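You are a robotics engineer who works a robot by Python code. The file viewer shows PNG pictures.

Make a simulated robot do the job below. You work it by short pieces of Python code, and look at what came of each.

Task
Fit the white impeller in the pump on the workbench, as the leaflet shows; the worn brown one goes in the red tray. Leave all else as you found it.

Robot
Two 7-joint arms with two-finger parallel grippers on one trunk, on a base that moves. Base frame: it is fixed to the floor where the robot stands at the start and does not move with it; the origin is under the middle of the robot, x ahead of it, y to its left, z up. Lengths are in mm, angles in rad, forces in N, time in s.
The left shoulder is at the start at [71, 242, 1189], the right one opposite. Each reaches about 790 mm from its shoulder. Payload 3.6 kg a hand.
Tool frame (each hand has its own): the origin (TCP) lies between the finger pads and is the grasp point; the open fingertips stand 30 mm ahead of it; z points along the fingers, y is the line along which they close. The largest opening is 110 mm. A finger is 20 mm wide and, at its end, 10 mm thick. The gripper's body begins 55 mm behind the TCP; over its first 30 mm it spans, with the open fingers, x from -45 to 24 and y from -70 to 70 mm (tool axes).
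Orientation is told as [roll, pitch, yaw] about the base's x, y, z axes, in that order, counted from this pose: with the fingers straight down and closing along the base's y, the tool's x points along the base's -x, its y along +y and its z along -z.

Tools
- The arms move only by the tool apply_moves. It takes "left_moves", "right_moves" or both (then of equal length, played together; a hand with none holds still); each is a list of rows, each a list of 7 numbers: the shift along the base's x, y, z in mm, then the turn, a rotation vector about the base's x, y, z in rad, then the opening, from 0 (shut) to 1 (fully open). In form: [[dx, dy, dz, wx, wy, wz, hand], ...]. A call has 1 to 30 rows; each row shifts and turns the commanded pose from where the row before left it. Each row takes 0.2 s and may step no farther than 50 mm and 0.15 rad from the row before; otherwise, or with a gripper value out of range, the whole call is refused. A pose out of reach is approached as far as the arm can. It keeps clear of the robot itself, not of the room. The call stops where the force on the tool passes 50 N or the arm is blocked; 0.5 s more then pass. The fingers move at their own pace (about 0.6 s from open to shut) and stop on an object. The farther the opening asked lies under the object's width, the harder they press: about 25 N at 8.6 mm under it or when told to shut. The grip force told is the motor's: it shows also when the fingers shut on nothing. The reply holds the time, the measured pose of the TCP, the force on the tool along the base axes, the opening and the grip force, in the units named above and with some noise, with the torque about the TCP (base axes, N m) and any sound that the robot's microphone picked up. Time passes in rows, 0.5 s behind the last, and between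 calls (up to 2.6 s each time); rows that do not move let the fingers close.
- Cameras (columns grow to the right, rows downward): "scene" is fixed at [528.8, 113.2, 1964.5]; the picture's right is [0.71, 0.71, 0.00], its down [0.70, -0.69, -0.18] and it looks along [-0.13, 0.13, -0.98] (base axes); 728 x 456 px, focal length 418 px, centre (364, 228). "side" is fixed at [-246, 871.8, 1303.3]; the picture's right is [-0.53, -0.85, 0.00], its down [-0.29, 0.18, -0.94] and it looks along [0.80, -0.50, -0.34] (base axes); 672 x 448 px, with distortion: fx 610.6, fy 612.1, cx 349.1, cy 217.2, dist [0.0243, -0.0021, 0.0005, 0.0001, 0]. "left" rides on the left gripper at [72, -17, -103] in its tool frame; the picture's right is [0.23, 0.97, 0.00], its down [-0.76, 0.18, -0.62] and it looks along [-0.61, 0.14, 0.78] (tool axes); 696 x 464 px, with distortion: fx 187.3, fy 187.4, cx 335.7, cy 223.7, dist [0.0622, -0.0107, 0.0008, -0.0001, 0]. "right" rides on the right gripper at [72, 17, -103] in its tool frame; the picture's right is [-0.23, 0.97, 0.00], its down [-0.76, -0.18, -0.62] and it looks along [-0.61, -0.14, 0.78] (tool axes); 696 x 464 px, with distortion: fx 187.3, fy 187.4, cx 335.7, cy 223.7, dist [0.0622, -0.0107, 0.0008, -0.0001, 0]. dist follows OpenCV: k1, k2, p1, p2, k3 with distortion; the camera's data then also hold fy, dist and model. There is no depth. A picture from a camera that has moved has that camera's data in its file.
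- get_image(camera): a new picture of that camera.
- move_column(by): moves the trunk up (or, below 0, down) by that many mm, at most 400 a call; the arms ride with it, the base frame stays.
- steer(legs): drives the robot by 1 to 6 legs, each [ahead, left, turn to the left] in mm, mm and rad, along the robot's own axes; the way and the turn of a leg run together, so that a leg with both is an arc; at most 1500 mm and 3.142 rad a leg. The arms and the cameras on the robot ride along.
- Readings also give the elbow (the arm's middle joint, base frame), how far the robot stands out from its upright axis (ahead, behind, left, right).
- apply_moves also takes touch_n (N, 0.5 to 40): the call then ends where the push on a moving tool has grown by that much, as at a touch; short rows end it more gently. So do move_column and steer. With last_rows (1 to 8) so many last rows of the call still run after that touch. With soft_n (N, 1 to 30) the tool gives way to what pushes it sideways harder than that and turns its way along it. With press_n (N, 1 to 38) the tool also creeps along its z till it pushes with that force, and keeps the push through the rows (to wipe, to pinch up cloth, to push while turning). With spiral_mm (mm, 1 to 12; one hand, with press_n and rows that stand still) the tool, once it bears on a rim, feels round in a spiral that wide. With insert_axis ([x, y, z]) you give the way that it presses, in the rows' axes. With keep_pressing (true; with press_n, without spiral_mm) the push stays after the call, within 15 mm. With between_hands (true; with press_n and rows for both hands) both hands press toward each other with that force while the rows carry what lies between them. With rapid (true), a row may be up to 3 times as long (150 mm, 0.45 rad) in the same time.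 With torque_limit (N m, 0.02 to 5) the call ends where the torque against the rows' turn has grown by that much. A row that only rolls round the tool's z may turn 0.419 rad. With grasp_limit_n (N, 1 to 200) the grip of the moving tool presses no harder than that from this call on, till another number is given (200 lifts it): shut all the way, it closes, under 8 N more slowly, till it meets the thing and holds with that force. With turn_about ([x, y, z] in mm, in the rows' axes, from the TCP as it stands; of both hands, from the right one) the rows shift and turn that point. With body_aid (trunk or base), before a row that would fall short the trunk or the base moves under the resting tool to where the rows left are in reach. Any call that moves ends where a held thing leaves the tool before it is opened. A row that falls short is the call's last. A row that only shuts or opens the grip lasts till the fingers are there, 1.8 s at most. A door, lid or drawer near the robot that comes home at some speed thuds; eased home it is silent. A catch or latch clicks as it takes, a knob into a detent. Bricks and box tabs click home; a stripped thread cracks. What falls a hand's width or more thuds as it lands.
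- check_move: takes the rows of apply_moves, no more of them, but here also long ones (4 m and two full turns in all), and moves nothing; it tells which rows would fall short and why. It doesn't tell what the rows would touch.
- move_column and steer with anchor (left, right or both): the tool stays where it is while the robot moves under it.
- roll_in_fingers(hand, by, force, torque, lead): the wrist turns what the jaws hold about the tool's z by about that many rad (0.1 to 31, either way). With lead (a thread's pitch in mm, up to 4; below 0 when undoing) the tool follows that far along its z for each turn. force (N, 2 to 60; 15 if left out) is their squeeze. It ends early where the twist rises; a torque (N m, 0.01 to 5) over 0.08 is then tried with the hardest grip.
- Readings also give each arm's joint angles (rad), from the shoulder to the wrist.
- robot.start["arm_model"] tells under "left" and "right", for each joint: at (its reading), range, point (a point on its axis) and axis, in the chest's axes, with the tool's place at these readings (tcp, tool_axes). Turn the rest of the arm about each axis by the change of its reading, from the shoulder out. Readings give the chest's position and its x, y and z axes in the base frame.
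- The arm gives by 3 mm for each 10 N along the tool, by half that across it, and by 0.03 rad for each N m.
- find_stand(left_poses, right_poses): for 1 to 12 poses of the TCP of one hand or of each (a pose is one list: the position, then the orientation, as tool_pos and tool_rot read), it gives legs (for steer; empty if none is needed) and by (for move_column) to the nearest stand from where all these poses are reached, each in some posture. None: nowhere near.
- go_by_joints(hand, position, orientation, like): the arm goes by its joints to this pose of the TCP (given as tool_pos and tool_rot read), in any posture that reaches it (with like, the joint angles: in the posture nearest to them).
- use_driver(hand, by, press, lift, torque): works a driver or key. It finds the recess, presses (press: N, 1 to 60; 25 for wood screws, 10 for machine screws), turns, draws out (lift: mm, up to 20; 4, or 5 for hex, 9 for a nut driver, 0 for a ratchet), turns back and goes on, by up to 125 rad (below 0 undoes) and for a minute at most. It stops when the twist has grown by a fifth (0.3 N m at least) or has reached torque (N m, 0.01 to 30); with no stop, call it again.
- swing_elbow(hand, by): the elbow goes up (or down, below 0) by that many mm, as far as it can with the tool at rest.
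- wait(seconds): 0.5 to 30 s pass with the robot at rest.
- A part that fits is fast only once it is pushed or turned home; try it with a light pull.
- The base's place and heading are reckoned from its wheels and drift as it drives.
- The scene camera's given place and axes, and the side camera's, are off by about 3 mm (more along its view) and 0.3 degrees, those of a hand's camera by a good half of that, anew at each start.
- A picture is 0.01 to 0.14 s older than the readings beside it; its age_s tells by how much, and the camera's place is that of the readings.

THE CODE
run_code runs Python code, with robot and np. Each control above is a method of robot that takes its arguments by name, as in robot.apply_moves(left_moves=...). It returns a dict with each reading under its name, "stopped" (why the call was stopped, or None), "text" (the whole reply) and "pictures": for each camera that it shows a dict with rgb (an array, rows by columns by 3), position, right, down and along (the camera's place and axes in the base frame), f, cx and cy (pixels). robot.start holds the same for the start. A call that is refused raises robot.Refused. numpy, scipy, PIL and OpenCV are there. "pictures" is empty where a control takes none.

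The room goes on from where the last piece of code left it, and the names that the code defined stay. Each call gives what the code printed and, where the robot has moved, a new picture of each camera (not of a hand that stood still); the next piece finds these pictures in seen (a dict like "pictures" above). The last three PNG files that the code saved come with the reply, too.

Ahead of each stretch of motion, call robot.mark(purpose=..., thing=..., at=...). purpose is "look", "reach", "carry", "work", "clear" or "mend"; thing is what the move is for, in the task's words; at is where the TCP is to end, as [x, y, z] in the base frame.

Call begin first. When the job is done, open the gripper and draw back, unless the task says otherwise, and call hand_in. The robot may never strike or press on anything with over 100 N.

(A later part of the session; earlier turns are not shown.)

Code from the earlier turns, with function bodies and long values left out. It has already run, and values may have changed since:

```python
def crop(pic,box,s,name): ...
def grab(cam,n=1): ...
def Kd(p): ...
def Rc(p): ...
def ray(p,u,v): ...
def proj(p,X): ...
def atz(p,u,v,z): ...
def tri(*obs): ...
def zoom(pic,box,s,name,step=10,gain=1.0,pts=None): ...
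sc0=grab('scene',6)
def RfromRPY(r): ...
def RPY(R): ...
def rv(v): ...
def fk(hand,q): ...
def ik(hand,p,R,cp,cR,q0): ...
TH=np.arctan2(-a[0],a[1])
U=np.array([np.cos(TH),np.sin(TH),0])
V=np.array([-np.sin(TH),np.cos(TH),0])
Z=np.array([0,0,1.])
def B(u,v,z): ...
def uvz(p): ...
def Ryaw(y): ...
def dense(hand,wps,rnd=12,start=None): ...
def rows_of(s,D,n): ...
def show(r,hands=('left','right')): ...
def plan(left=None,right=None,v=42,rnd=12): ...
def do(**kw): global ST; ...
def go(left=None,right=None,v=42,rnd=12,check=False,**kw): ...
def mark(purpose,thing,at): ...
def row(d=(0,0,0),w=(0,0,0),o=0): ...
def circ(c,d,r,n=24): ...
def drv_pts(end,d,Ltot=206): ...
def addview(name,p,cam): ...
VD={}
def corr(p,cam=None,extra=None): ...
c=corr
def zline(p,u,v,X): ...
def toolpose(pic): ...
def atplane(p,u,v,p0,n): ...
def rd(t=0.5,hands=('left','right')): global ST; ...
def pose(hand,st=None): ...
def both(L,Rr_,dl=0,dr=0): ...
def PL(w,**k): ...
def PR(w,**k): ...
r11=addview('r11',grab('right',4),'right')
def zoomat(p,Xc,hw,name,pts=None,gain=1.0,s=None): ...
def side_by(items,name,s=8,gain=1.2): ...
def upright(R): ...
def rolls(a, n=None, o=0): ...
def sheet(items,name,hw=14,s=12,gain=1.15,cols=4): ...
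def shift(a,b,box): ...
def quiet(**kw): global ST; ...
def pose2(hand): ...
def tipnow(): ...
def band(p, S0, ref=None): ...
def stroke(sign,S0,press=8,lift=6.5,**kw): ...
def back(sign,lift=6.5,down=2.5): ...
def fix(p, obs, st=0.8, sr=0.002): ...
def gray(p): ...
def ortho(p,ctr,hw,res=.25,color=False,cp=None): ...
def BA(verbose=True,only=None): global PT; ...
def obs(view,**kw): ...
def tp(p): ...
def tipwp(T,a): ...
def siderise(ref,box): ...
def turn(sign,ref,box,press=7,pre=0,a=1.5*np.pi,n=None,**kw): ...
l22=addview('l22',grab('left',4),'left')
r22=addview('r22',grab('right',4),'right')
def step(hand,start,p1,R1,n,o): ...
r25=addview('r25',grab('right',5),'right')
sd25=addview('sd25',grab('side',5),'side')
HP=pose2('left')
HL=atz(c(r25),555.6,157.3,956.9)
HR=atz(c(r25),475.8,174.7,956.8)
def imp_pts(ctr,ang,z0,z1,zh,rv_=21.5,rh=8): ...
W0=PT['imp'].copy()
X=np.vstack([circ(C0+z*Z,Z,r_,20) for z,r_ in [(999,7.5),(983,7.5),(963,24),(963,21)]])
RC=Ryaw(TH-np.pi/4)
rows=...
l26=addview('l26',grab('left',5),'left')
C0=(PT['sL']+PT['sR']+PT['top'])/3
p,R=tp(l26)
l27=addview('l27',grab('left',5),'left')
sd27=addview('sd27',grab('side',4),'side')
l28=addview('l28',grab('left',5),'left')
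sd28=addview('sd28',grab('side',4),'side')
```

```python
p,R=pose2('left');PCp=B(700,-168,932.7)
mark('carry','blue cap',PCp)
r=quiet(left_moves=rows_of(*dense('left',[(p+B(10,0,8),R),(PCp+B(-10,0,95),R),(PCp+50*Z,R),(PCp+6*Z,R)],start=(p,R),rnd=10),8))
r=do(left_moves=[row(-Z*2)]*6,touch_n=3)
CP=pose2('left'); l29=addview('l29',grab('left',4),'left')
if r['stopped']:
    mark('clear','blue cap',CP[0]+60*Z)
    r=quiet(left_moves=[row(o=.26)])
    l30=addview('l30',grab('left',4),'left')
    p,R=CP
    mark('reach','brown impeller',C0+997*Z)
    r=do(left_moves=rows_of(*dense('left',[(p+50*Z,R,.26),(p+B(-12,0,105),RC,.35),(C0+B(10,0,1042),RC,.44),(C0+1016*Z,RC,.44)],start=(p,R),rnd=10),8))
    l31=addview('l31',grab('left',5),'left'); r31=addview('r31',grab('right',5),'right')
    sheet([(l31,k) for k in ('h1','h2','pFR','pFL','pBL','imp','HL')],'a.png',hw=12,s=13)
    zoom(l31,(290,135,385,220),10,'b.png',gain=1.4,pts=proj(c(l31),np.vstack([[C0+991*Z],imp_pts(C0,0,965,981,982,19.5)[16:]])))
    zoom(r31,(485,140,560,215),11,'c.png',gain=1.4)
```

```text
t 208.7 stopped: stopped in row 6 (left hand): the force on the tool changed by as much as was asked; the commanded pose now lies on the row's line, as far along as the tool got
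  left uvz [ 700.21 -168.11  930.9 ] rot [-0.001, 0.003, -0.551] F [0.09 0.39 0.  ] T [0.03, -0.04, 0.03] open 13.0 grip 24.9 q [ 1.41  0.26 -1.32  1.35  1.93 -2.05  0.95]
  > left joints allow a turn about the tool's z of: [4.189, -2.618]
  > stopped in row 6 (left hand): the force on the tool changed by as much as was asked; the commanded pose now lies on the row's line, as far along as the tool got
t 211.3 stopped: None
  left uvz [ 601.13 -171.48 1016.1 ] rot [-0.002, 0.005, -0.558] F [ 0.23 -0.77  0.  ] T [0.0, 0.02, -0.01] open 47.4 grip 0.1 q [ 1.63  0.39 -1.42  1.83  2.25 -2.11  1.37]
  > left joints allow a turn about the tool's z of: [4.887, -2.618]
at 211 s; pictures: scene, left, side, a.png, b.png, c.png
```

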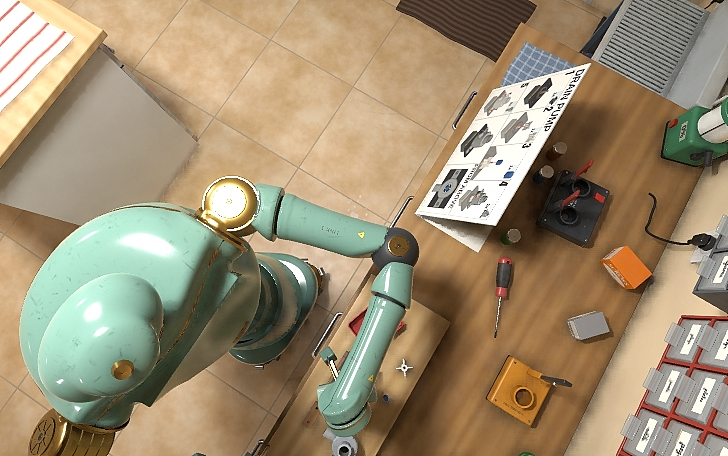

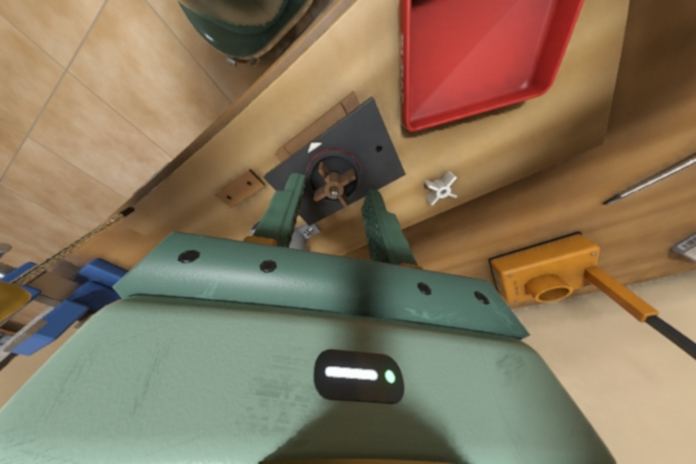

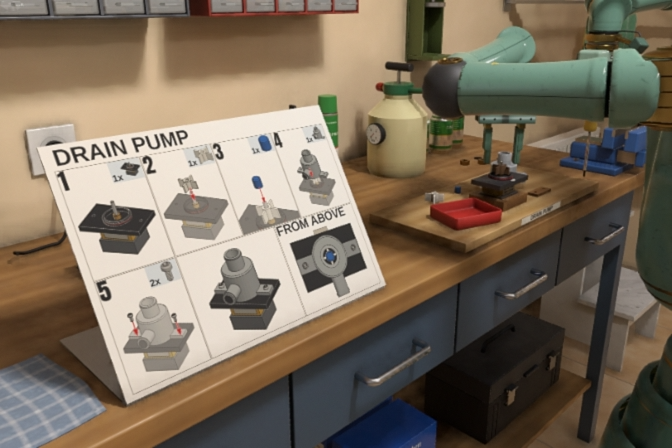

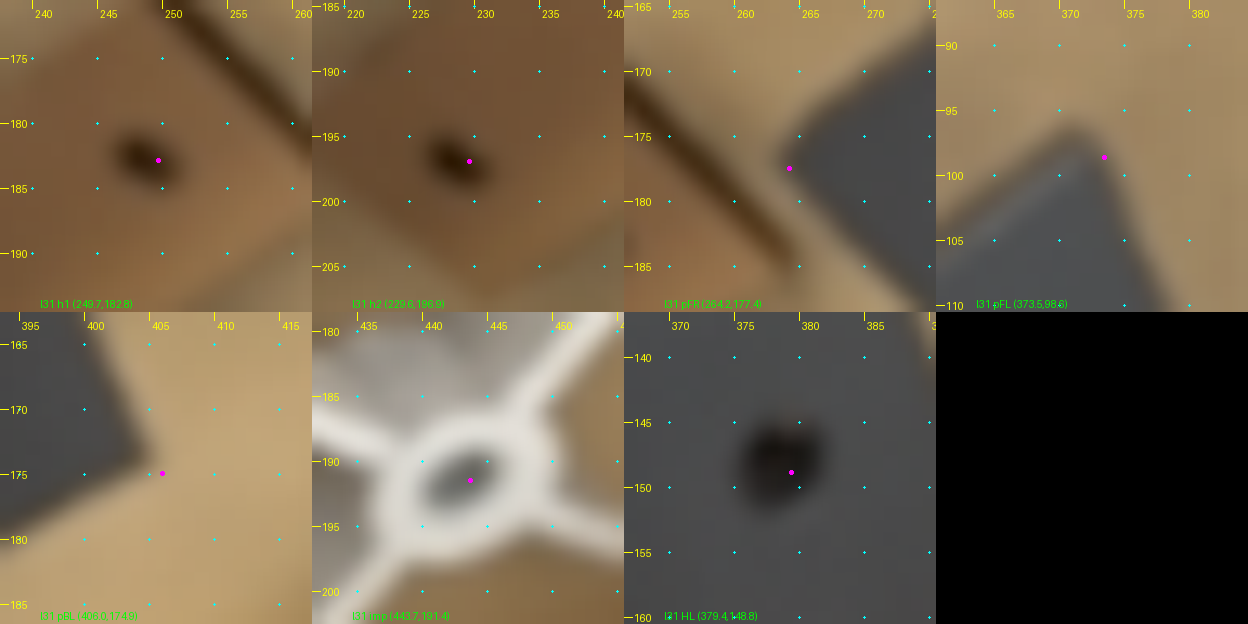

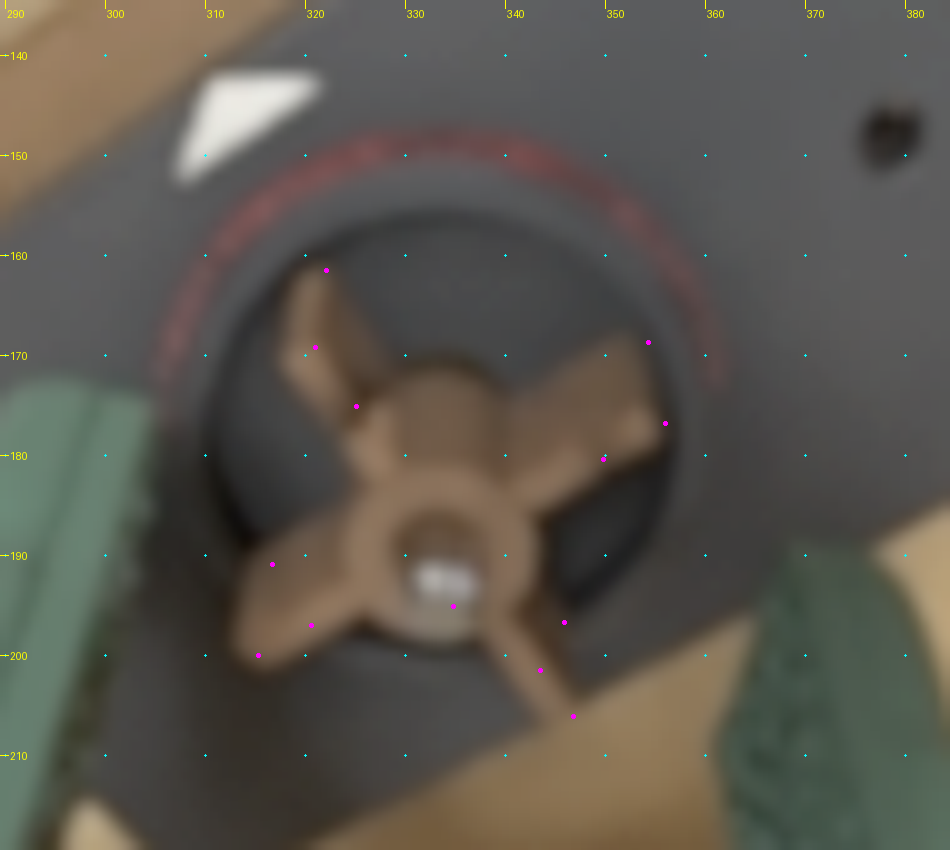

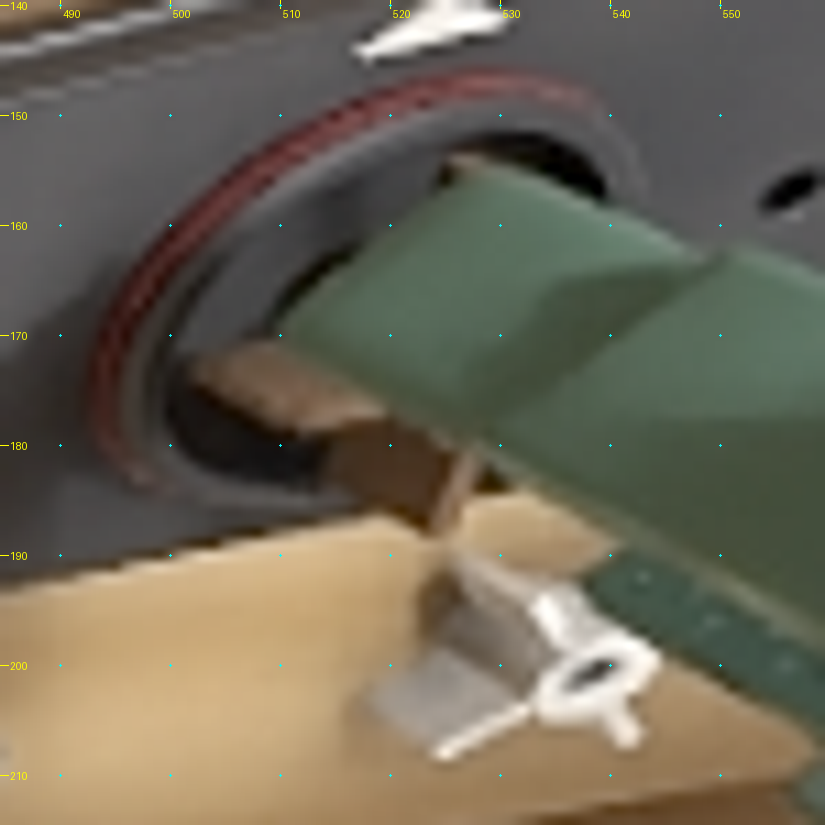

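```python
obs('l31',h1=(248.9,182.8),h2=(228.7,196.9),pFR=(263.4,177.1),pFL=(372.6,97.6),pBL=(405.6,174.6),imp=(443,191.4),HL=(378.5,148.5))
BA(False);PT['HR']=HR
C0=B(600.4,-171.8,0)
p,R=tp(l31);print(uvz(p),RPY(R)*1000,'hub',uvz(atz(c(l31),333.4,189.6,982)))
r=do(left_moves=step('left',(p,R),C0+996.5*Z,RC,2,.42)+[row(o=.42),row(o=0),row(o=0)])
l32=addview('l32',grab('left',5),'left');sd32=addview('sd32',grab('side',4),'side')
IMPP=pose2('left')
mark('work','brown impeller',C0+1030*Z)
r=do(left_moves=[row(Z*2)]*3+[row(Z*4)]*7,touch_n=18)
l33=addview('l33',grab('left',5),'left'); r33=addview('r33',grab('right',5),'right');sd33=addview('sd33',grab('side',4),'side')
side_by([(p,(290,130,385,230)) for p in (l32,l33)],'a.png',6)
side_by([(p,(465,130,535,215)) for p in (sd32,sd33)],'b.png',7,gain=1.5)
zoom(r33,(485,140,560,215),11,'c.png',gain=1.4)
```

```text
[ 601.4  -171.11 1015.79] [  -2.17    4.14 -557.07] hub [ 600.67 -172.34  982.  ]
t 212.8 stopped: None
  left uvz [ 599.83 -170.87  997.2 ] rot [0.002, -0.002, -0.56] F [ 0.22  0.05 -0.1 ] T [0.01, 0.0, -0.01] open 22.3 grip 25.1 q [ 1.59  0.39 -1.43  1.84  2.19 -2.08  1.36]
  > left_mean force: [0.31, 0.15, -0.15]
  > right_mean force: [-0.03, 0.29, -0.64]
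  > left joints allow a turn about the tool's z of: [4.712, -2.618]
t 215.3 stopped: None
  left uvz [ 599.47 -171.09 1030.8 ] rot [0.002, -0.002, -0.56] F [-0.2   0.46  0.4 ] T [0.0, 0.0, 0.01] open 22.3 grip 24.6 q [ 1.67  0.39 -1.41  1.84  2.29 -2.13  1.39]
  > left joints allow a turn about the tool's z of: [4.887, -2.618]
at 215 s; pictures: scene, left, side, a.png, b.png, c.png
```

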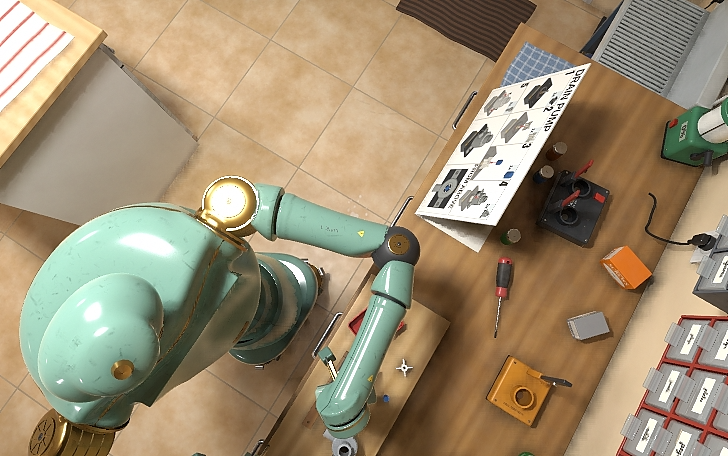

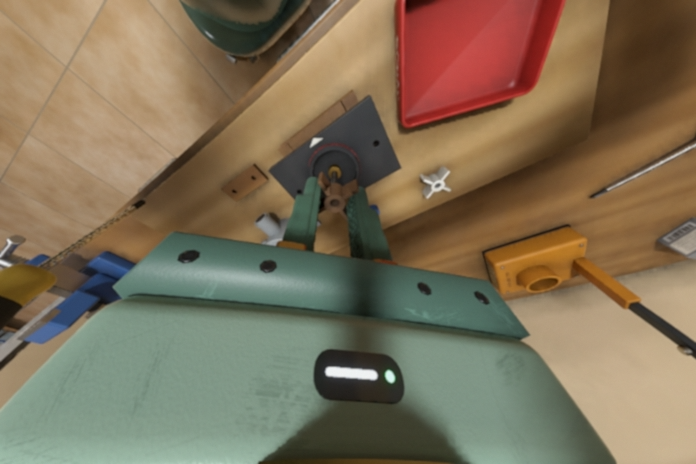

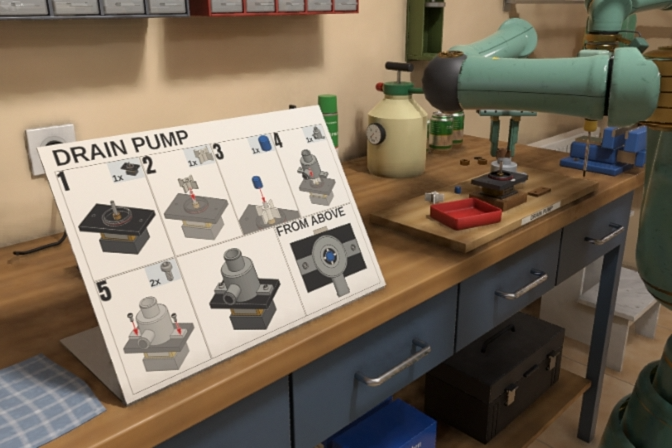

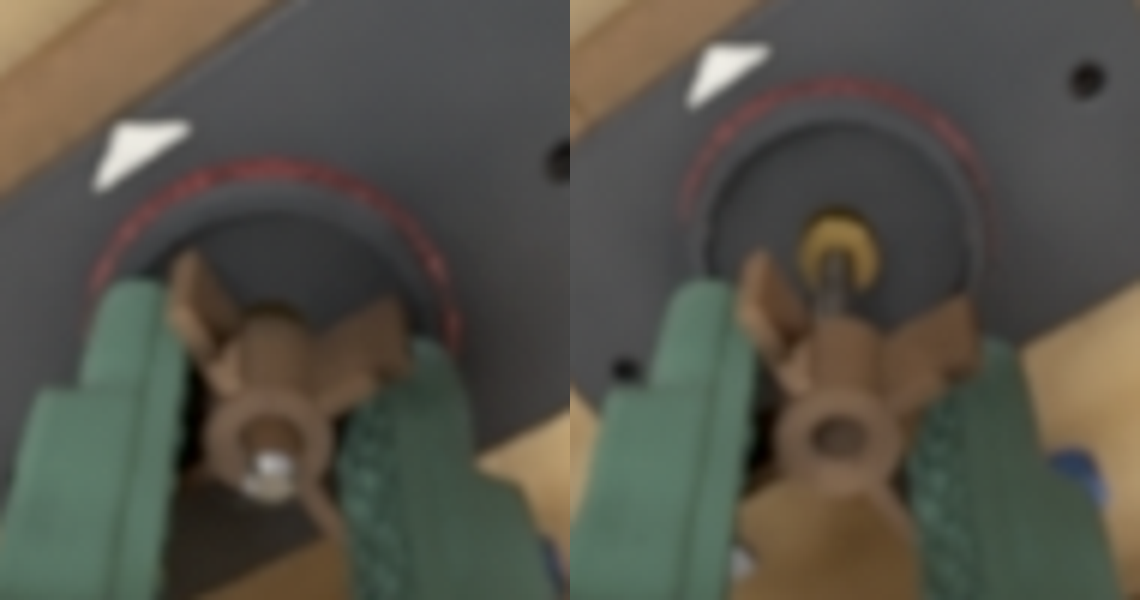

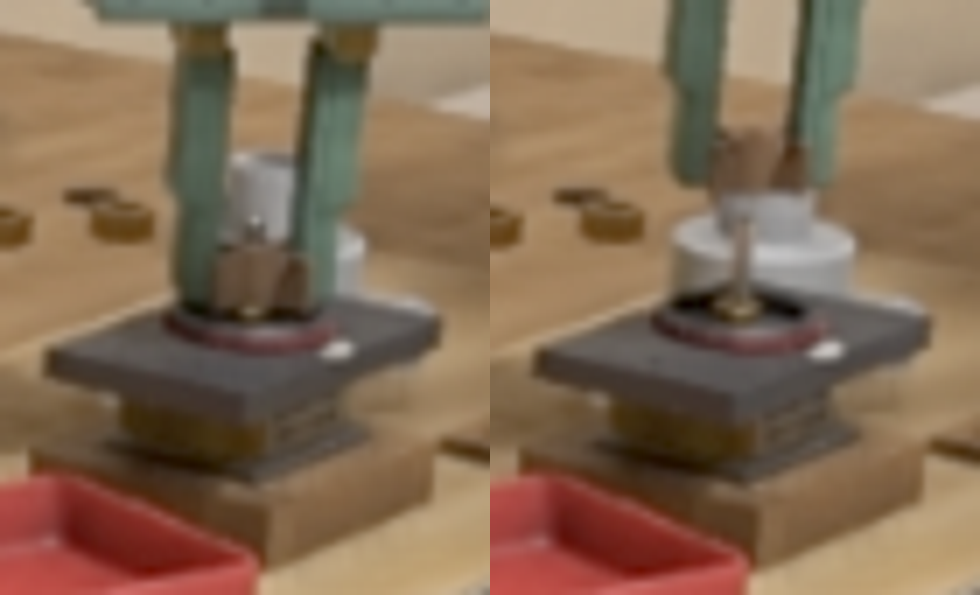

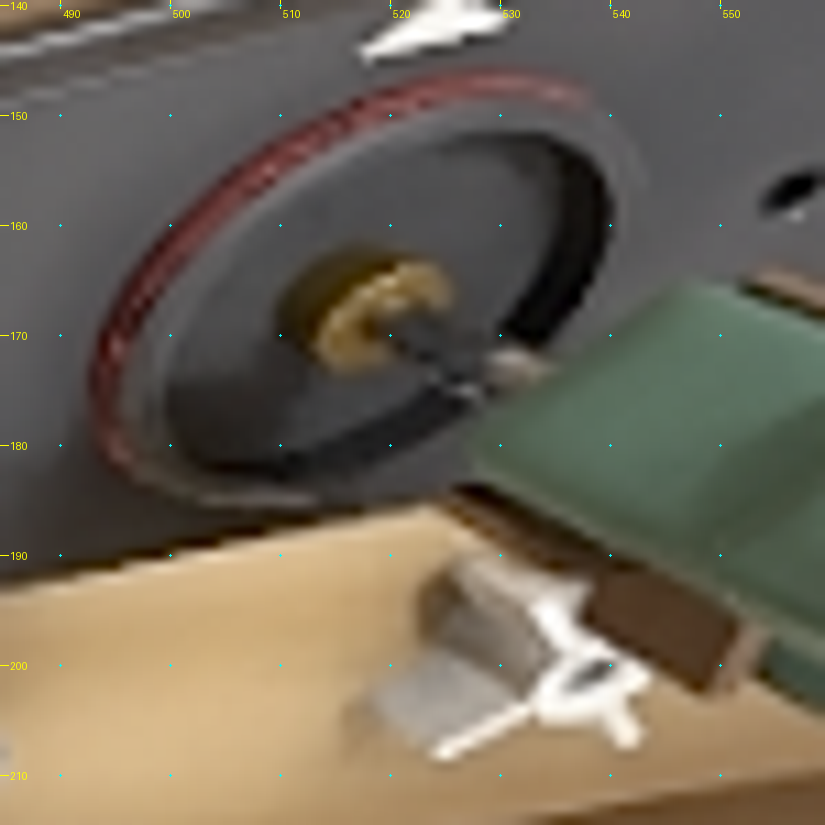

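```python
TC=np.mean([atz(c(sc0),*a,927) for a in [(380.5,296.8),(404,323.5),(370,352.5),(348.5,324.5)]],0);TC[2]=0;print(uvz(TC))
W0=PT['imp'].copy();W0[2]=0
RWI=Ryaw(TH+np.radians(35.7-45))
p,R=pose2('left')
mark('carry','brown impeller',TC+937*Z)
r=quiet(left_moves=rows_of(*dense('left',[(p+B(0,12,8),R),(TC+B(0,-12,1025),RWI),(TC+985*Z,RWI),(TC+943*Z,RWI)],start=(p,R),rnd=10),9))
r=do(left_moves=[row(-Z*2.5)]*6,touch_n=3)
r34=addview('r34',grab('right',6),'right'); sc34=addview('sc34',grab('scene',4),'scene')
if r['stopped']:
    p,R=pose2('left')
    mark('clear','brown impeller',p+50*Z)
    r=quiet(left_moves=[row(o=.4)])
    mark('reach','white impeller',W0+934*Z)
    r=do(left_moves=rows_of(*dense('left',[(p+48*Z,R,.4),(W0+985*Z,RWI,.42),(W0+955*Z,RWI,.42)],start=(p,R),rnd=10),8))
    l35=addview('l35',grab('left',5),'left')
    zoom(l35,(290,140,385,225),10,'a.png',gain=1.0,pts=proj(c(l35),imp_pts(W0,35.7,902,919,920.9,19.5)))
zoom(r34,(500,150,550,195),18,'b.png',gain=1.5)
```

```text
[588.79 -34.09   0.  ]
t 218.8 stopped: stopped in row 4 (left hand): the force on the tool changed by as much as was asked; the commanded pose now lies on the row's line, as far along as the tool got
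  left uvz [589.22 -34.34 938.5 ] rot [0.0, 0.001, 0.067] F [-0.76 -1.05  1.8 ] T [0.0, -0.01, 0.02] open 22.1 grip 25.2 q [ 1.48  0.83 -1.5   2.04  1.99 -1.89  1.65]
  > left joints allow a turn about the tool's z of: [5.061, -1.396]
  > stopped in row 4 (left hand): the force on the tool changed by as much as was asked; the commanded pose now lies on the row's line, as far along as the tool got
t 221.3 stopped: None
  left uvz [698.58 -84.43 954.  ] rot [0.002, 0.0, 0.068] F [-0.1   0.02  0.3 ] T [0.0, -0.04, 0.01] open 44.3 grip 0.1 q [ 1.55  0.51 -1.47  1.51  2.05 -1.93  1.46]
  > left joints allow a turn about the tool's z of: [4.887, -2.094]
at 221 s; pictures: scene, left, side, a.png, b.png
```

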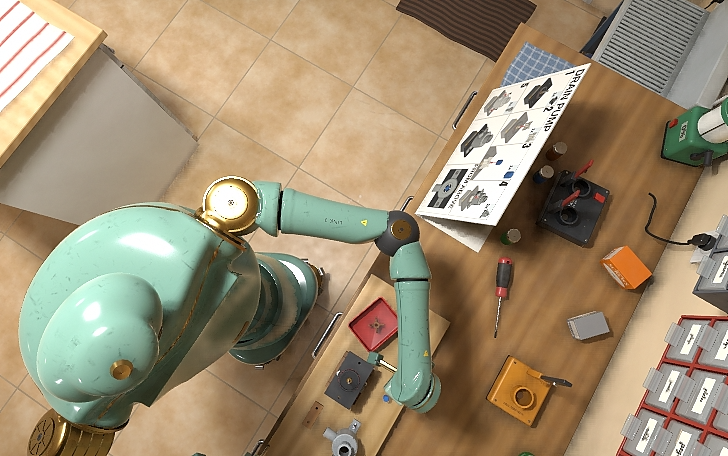

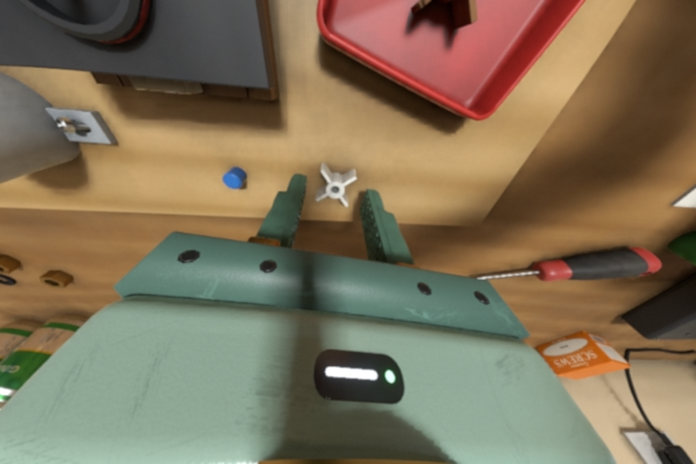

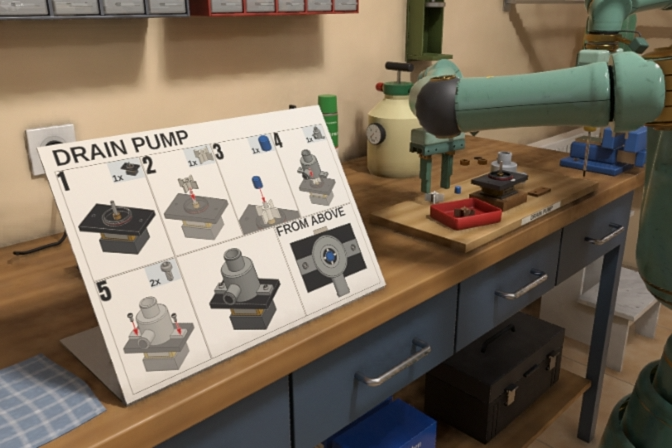

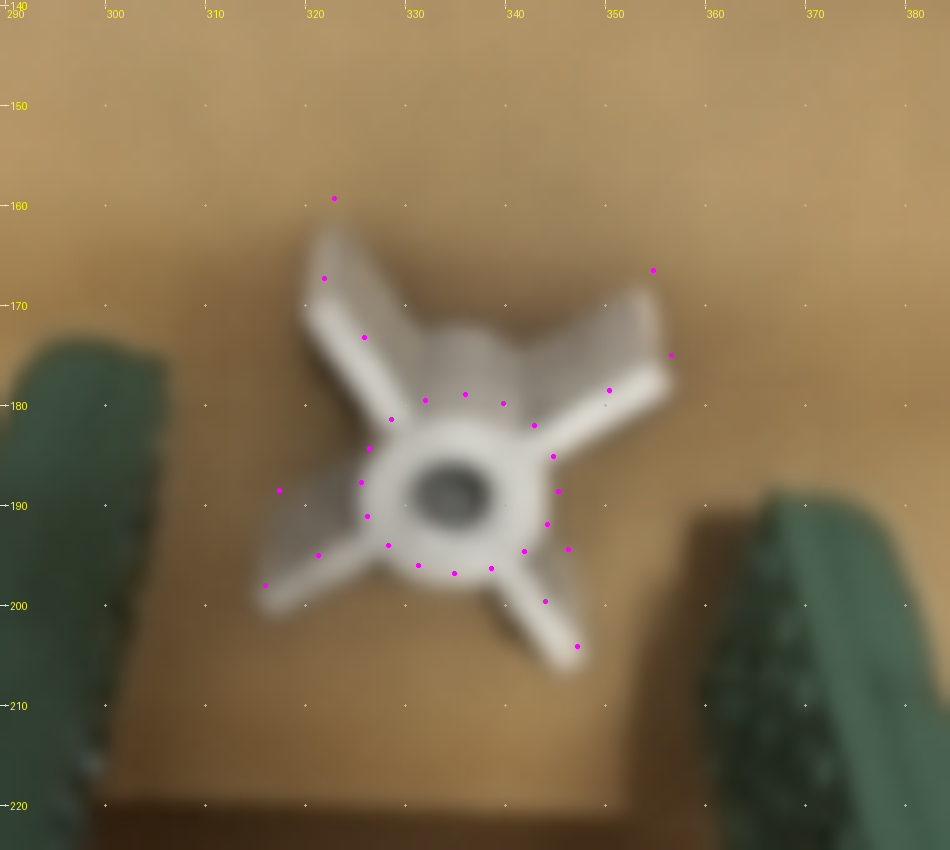

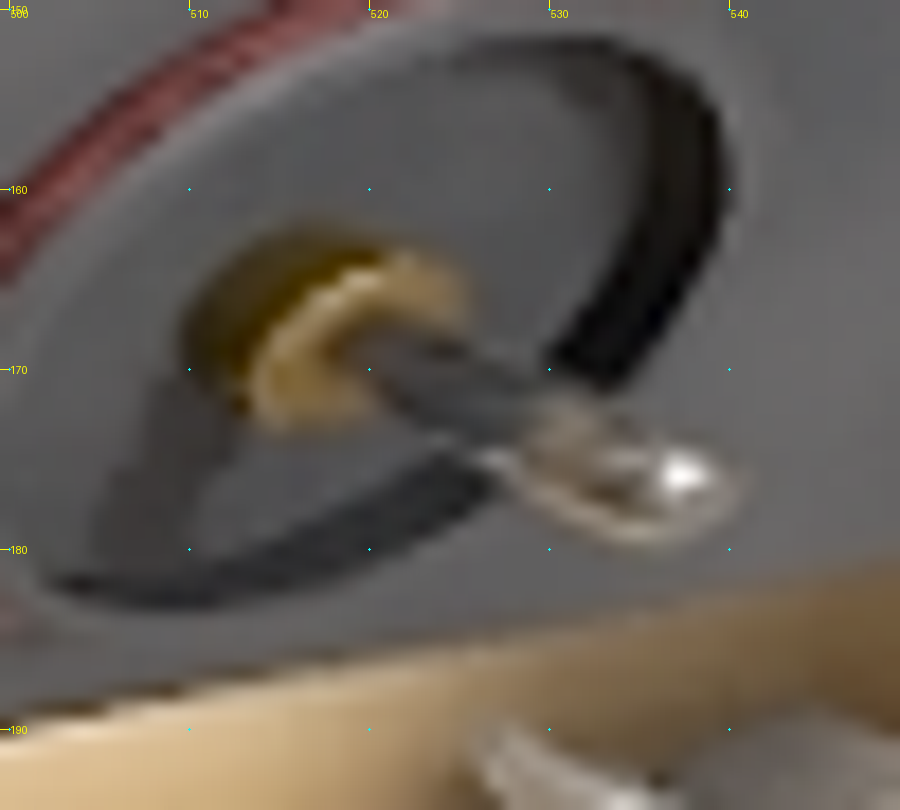

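```python
p,R=tp(l35);Wn=atz(c(l35),334.8,189.2,920.6);print(uvz(p),uvz(Wn));Wn[2]=935
r=do(left_moves=step('left',(p,R),Wn,RWI,2,.38)+[row(o=.38),row(o=0),row(o=0)])
l36=addview('l36',grab('left',4),'left')
if 19<r['left_opening']<26:
    p,R=pose2('left')
    mark('carry','white impeller',C0+997*Z)
    r=do(left_moves=rows_of(*dense('left',[(p+45*Z,R),(p+B(-15,-12,108),Ryaw(TH-.35)),(C0+B(6,5,1046),RC),(C0+1031*Z,RC)],start=(p,R),rnd=9),10)+[row()])
    l37=addview('l37',grab('left',6),'left'); r37=addview('r37',grab('right',5),'right');sd37=addview('sd37',grab('side',4),'side')
    side_by([(p,(290,130,385,230)) for p in (l33,l37)],'a.png',7)
    side_by([(p,(475,135,525,185)) for p in (sd33,sd37)],'b.png',11,gain=1.5)
    print(shift(l33,l37,(305,132,365,162)),shift(l33,l37,(366,134,388,154)),shift(l33,l37,(222,165,268,200)))
```

```text
[698.9  -84.16 955.92] [699.59 -84.35 920.6 ]
t 222.8 stopped: None
  left uvz [697.97 -84.8  934.7 ] rot [-0.005, -0.002, 0.067] F [-0.1   0.44  1.4 ] T [0.0, 0.0, 0.01] open 22.0 grip 24.7 q [ 1.5   0.51 -1.47  1.5   1.99 -1.89  1.43]
  > left_mean force: [-0.04, -0.17, 0.68]
  > right_mean force: [-0.03, -0.16, -0.85]
  > left joints allow a turn about the tool's z of: [4.712, -2.094]
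t 225.2 stopped: None
  left uvz [ 600.18 -171.57 1030.8 ] rot [0.001, 0.003, -0.556] F [0.16 0.68 1.1 ] T [0.03, 0.03, 0.01] open 21.8 grip 25.3 q [ 1.68  0.39 -1.44  1.84  2.29 -2.1   1.37]
  > left joints allow a turn about the tool's z of: [4.887, -2.618]
[0.14 0.6 ] [0.06 0.6 ] [-0.06  0.56]
at 225 s; pictures: scene, left, side, a.png, b.png
```

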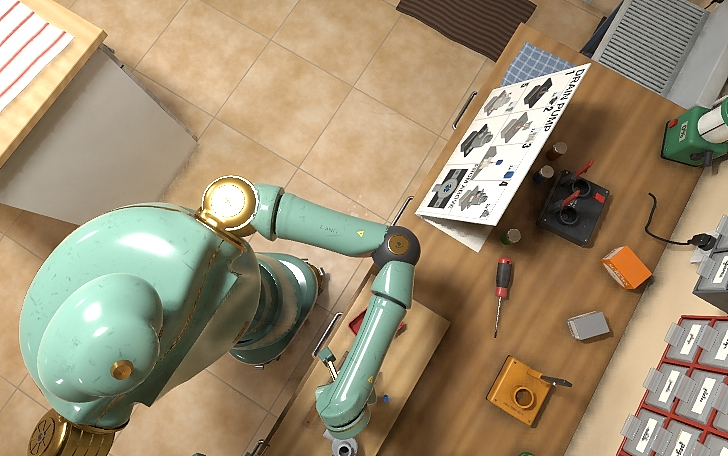

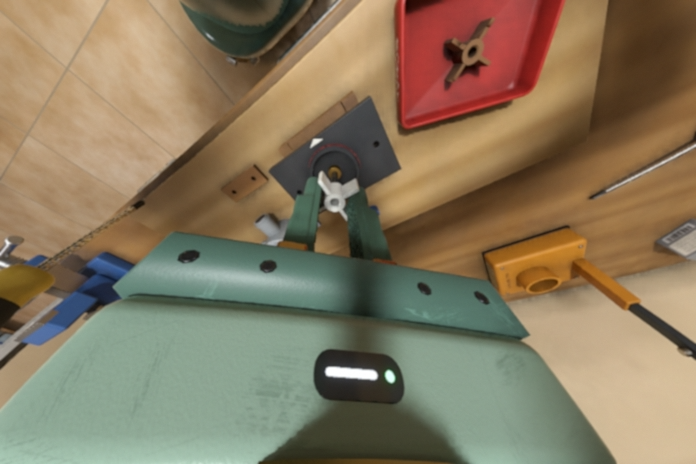

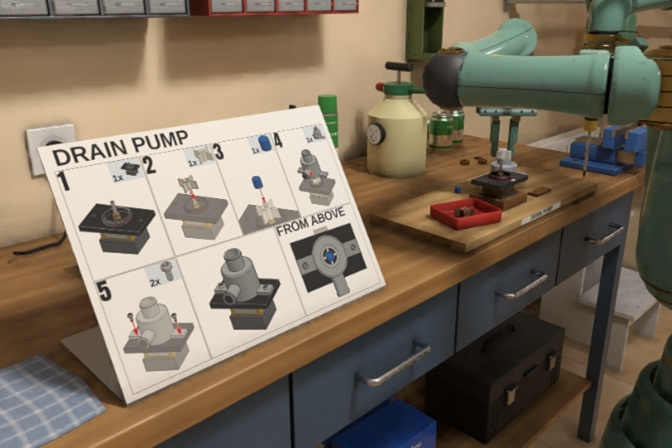

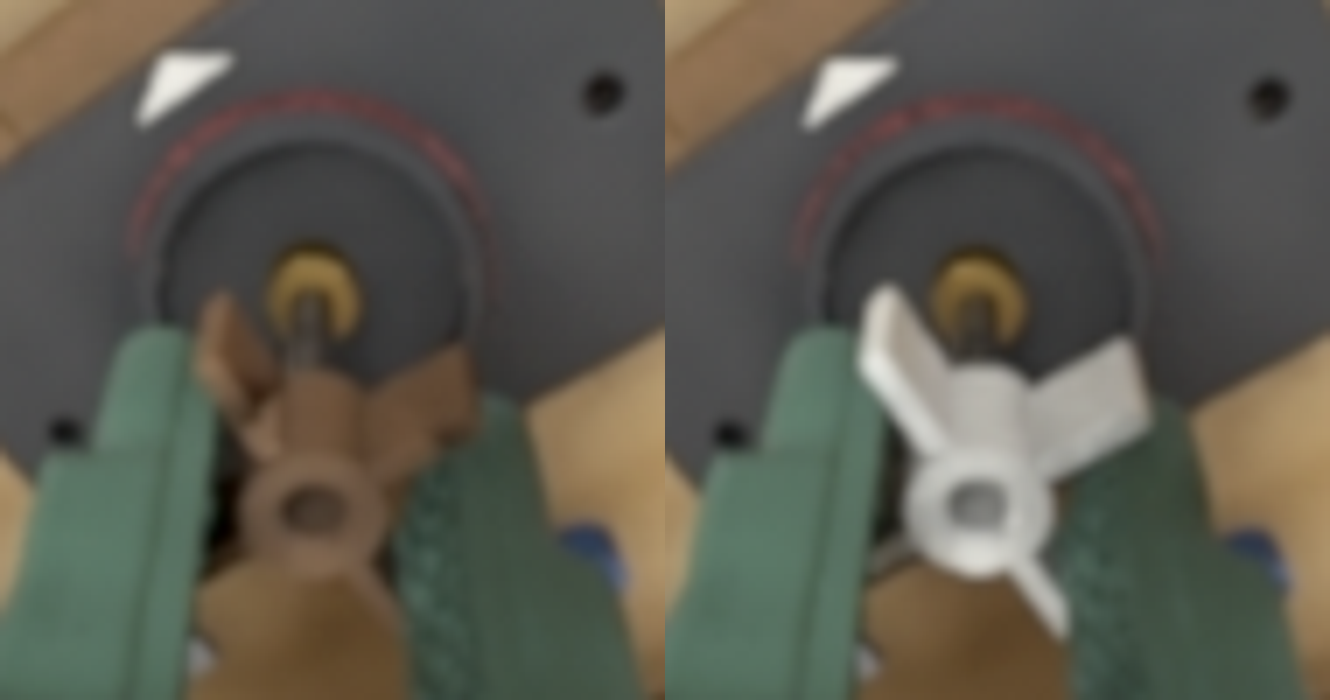

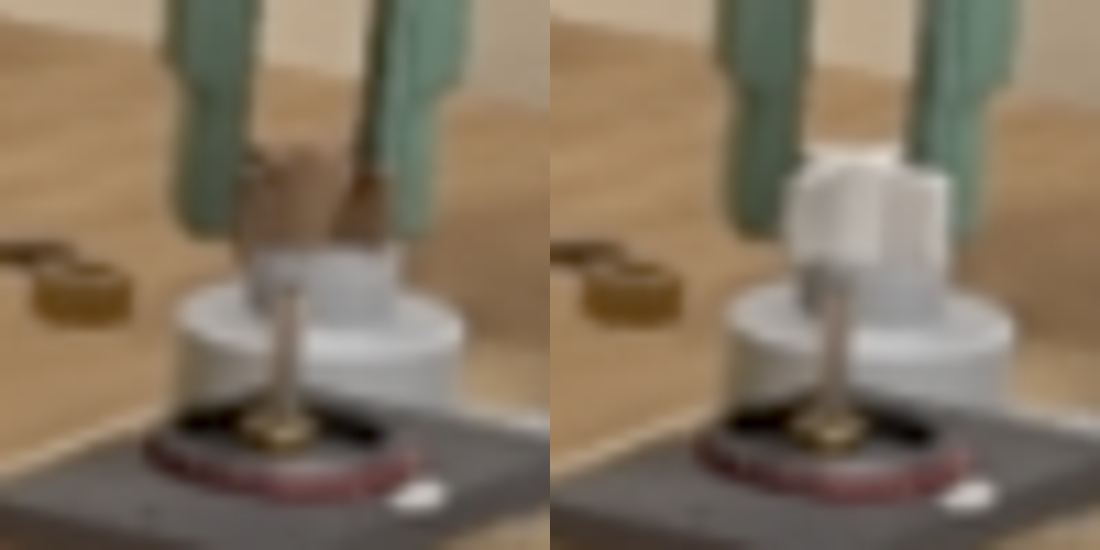

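```python
d=-0.7*RC[:,0]
mark('work','white impeller',C0+997*Z)
r=do(left_moves=[row(d-Z*2)]+[row(-Z*2)]*5+[row(-Z*3)]*6+[row(-Z*1.5)]*5,touch_n=5)
l38=addview('l38',grab('left',6),'left');sd38=addview('sd38',grab('side',4),'side')
side_by([(p,(290,130,385,230)) for p in (l32,l38)],'a.png',7)
side_by([(p,(475,135,525,185)) for p in (sd32,sd38)],'b.png',11,gain=1.5)
```

```text
t 229.1 stopped: stopped in row 17 (left hand): the force on the tool changed by as much as was asked; the commanded pose now lies on the row's line, as far along as the tool got
  left uvz [ 600.45 -173.07  996.8 ] rot [-0.001, 0.003, -0.556] F [0.06 0.7  1.3 ] T [-0.01, 0.01, 0.02] open 22.1 grip 24.9 q [ 1.6   0.39 -1.45  1.83  2.19 -2.06  1.34]
  > left joints allow a turn about the tool's z of: [4.712, -2.618]
  > stopped in row 17 (left hand): the force on the tool changed by as much as was asked; the commanded pose now lies on the row's line, as far along as the tool got
at 229 s; pictures: scene, left, side, a.png, b.png
```

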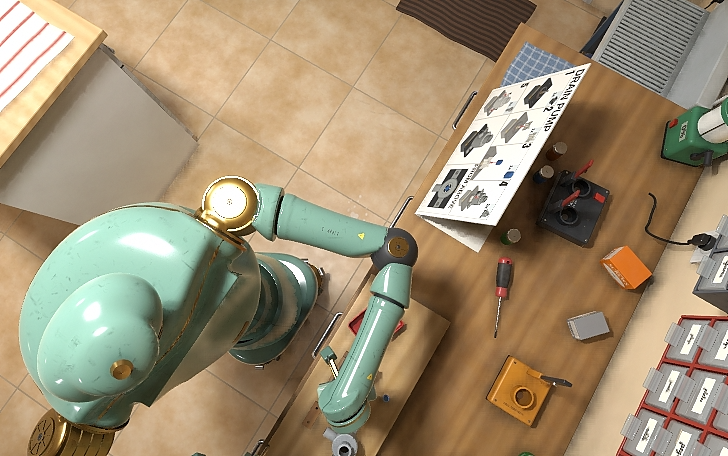

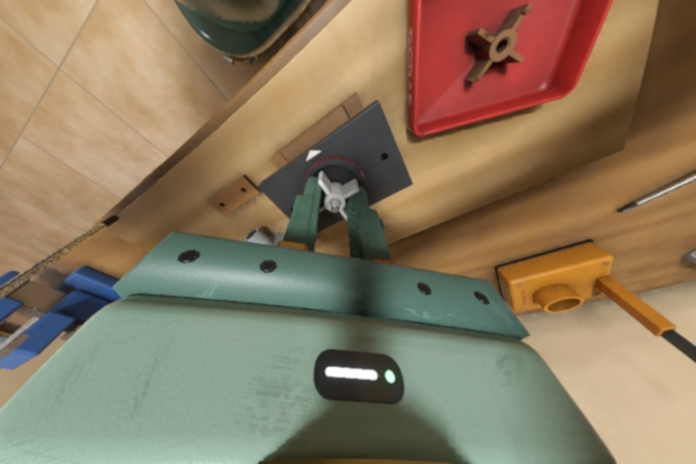

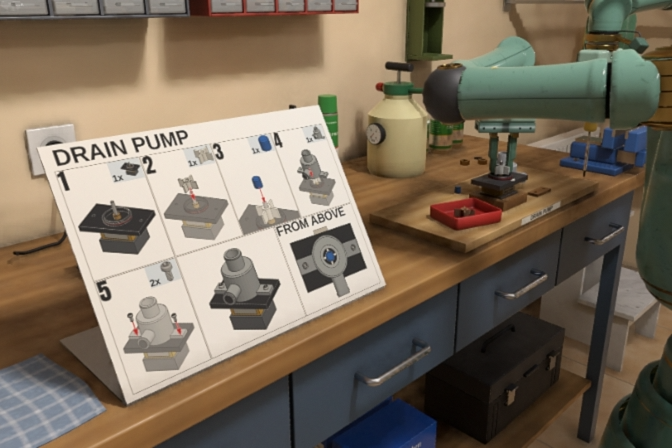

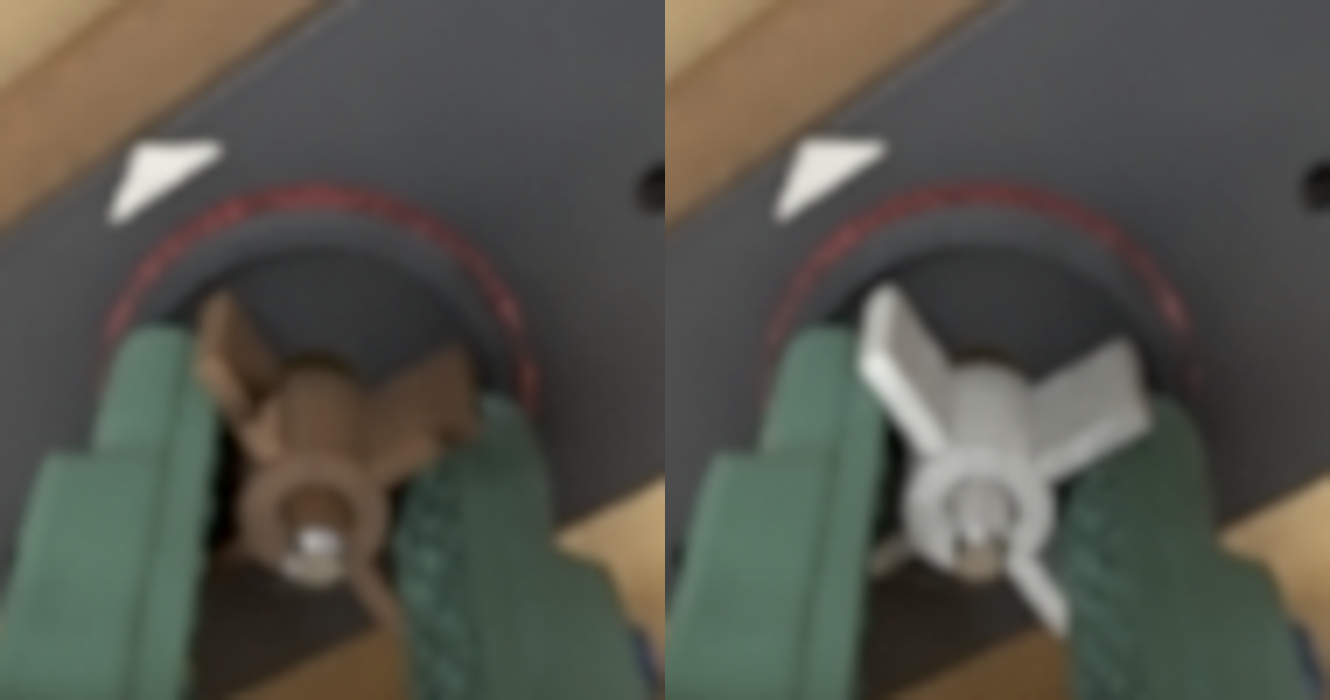

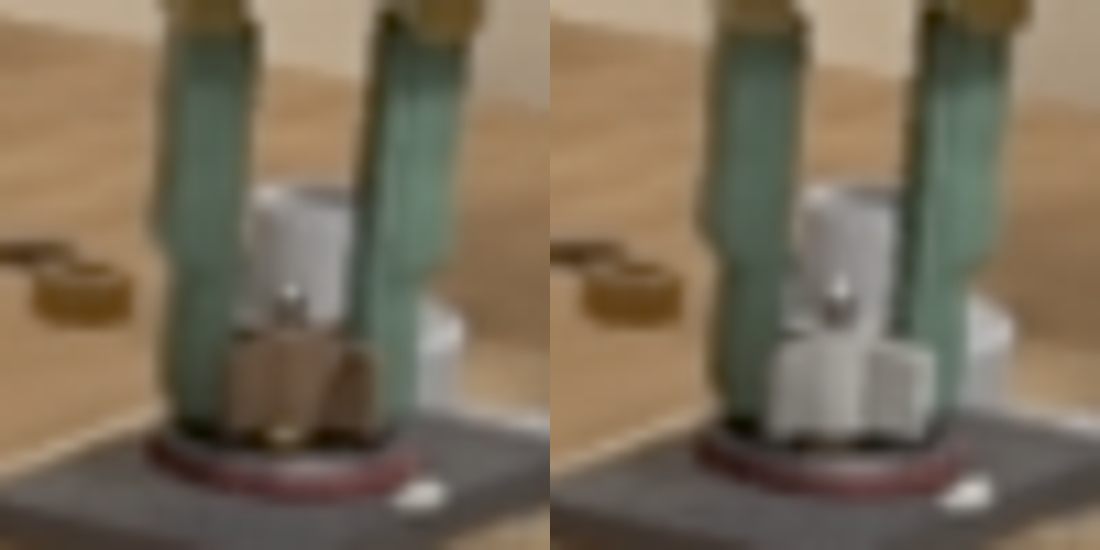

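```python
p,R=pose2('left')
mark('clear','white impeller',p+40*Z)
r=quiet(left_moves=[row(o=.4)])
mark('reach','blue cap',CP[0])
r=do(left_moves=rows_of(*dense('left',[(p+42*Z,R,.4),(CP[0]+B(-14,0,105),RC,.3),(CP[0]+60*Z,RC,.26),(CP[0]+18*Z,RC,.26)],start=(p,R),rnd=9),9))
l39=addview('l39',grab('left',5),'left')
def bluec(p,box=(318,165,352,215)):
    a=p['rgb'][box[1]:box[3],box[0]:box[2]].astype(float); w=np.clip(((a[...,2]-(a[...,0]+a[...,1])/2)/(a.sum(2)/3+1)-.2)/.3,0,1)
    yy,xx=np.mgrid[box[1]:box[3],box[0]:box[2]]; return np.array([(w*xx).sum(),(w*yy).sum()])/w.sum(),w.sum()
for q in (l27,l28,l29,l30,l39): print(q['name'],bluec(q),uvz(atz(c(q),*bluec(q)[0],909)))
side_by([(p,(300,155,375,230)) for p in (l29,l30,l39)],'a.png',6)
print(uvz(CP[0]),uvz(tp(l39)[0]),uvz(tp(l30)[0]))
```

```text
t 232.1 stopped: None
  left uvz [ 699.37 -168.63  948.8 ] rot [-0.001, 0.003, -0.556] F [-0.26 -0.25 -1.  ] T [-0.02, 0.01, -0.04] open 27.7 grip 0.1 q [ 1.47  0.27 -1.38  1.36  1.99 -2.03  0.95]
  > left joints allow a turn about the tool's z of: [4.189, -2.618]
l27 (array([335.59, 196.18]), np.float64(353.82086677318586)) [ 641.79 -196.19  909.  ]
l28 (array([335.51, 195.74]), np.float64(352.045363724583)) [ 649.75 -201.17  909.  ]
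l29 (array([335.5 , 196.83]), np.float64(307.71094216985597)) [ 699.91 -167.55  909.  ]
l30 (array([335.18, 196.73]), np.float64(322.4728575498289)) [ 699.69 -167.66  909.  ]
l39 (array([333.71, 185.97]), np.float64(271.39494251444796)) [ 700.19 -167.69  909.  ]
[ 699.85 -167.84  931.29] [ 701.25 -167.12  947.67] [ 699.52 -167.55  931.63]
at 232 s; pictures: scene, left, side, a.png
```

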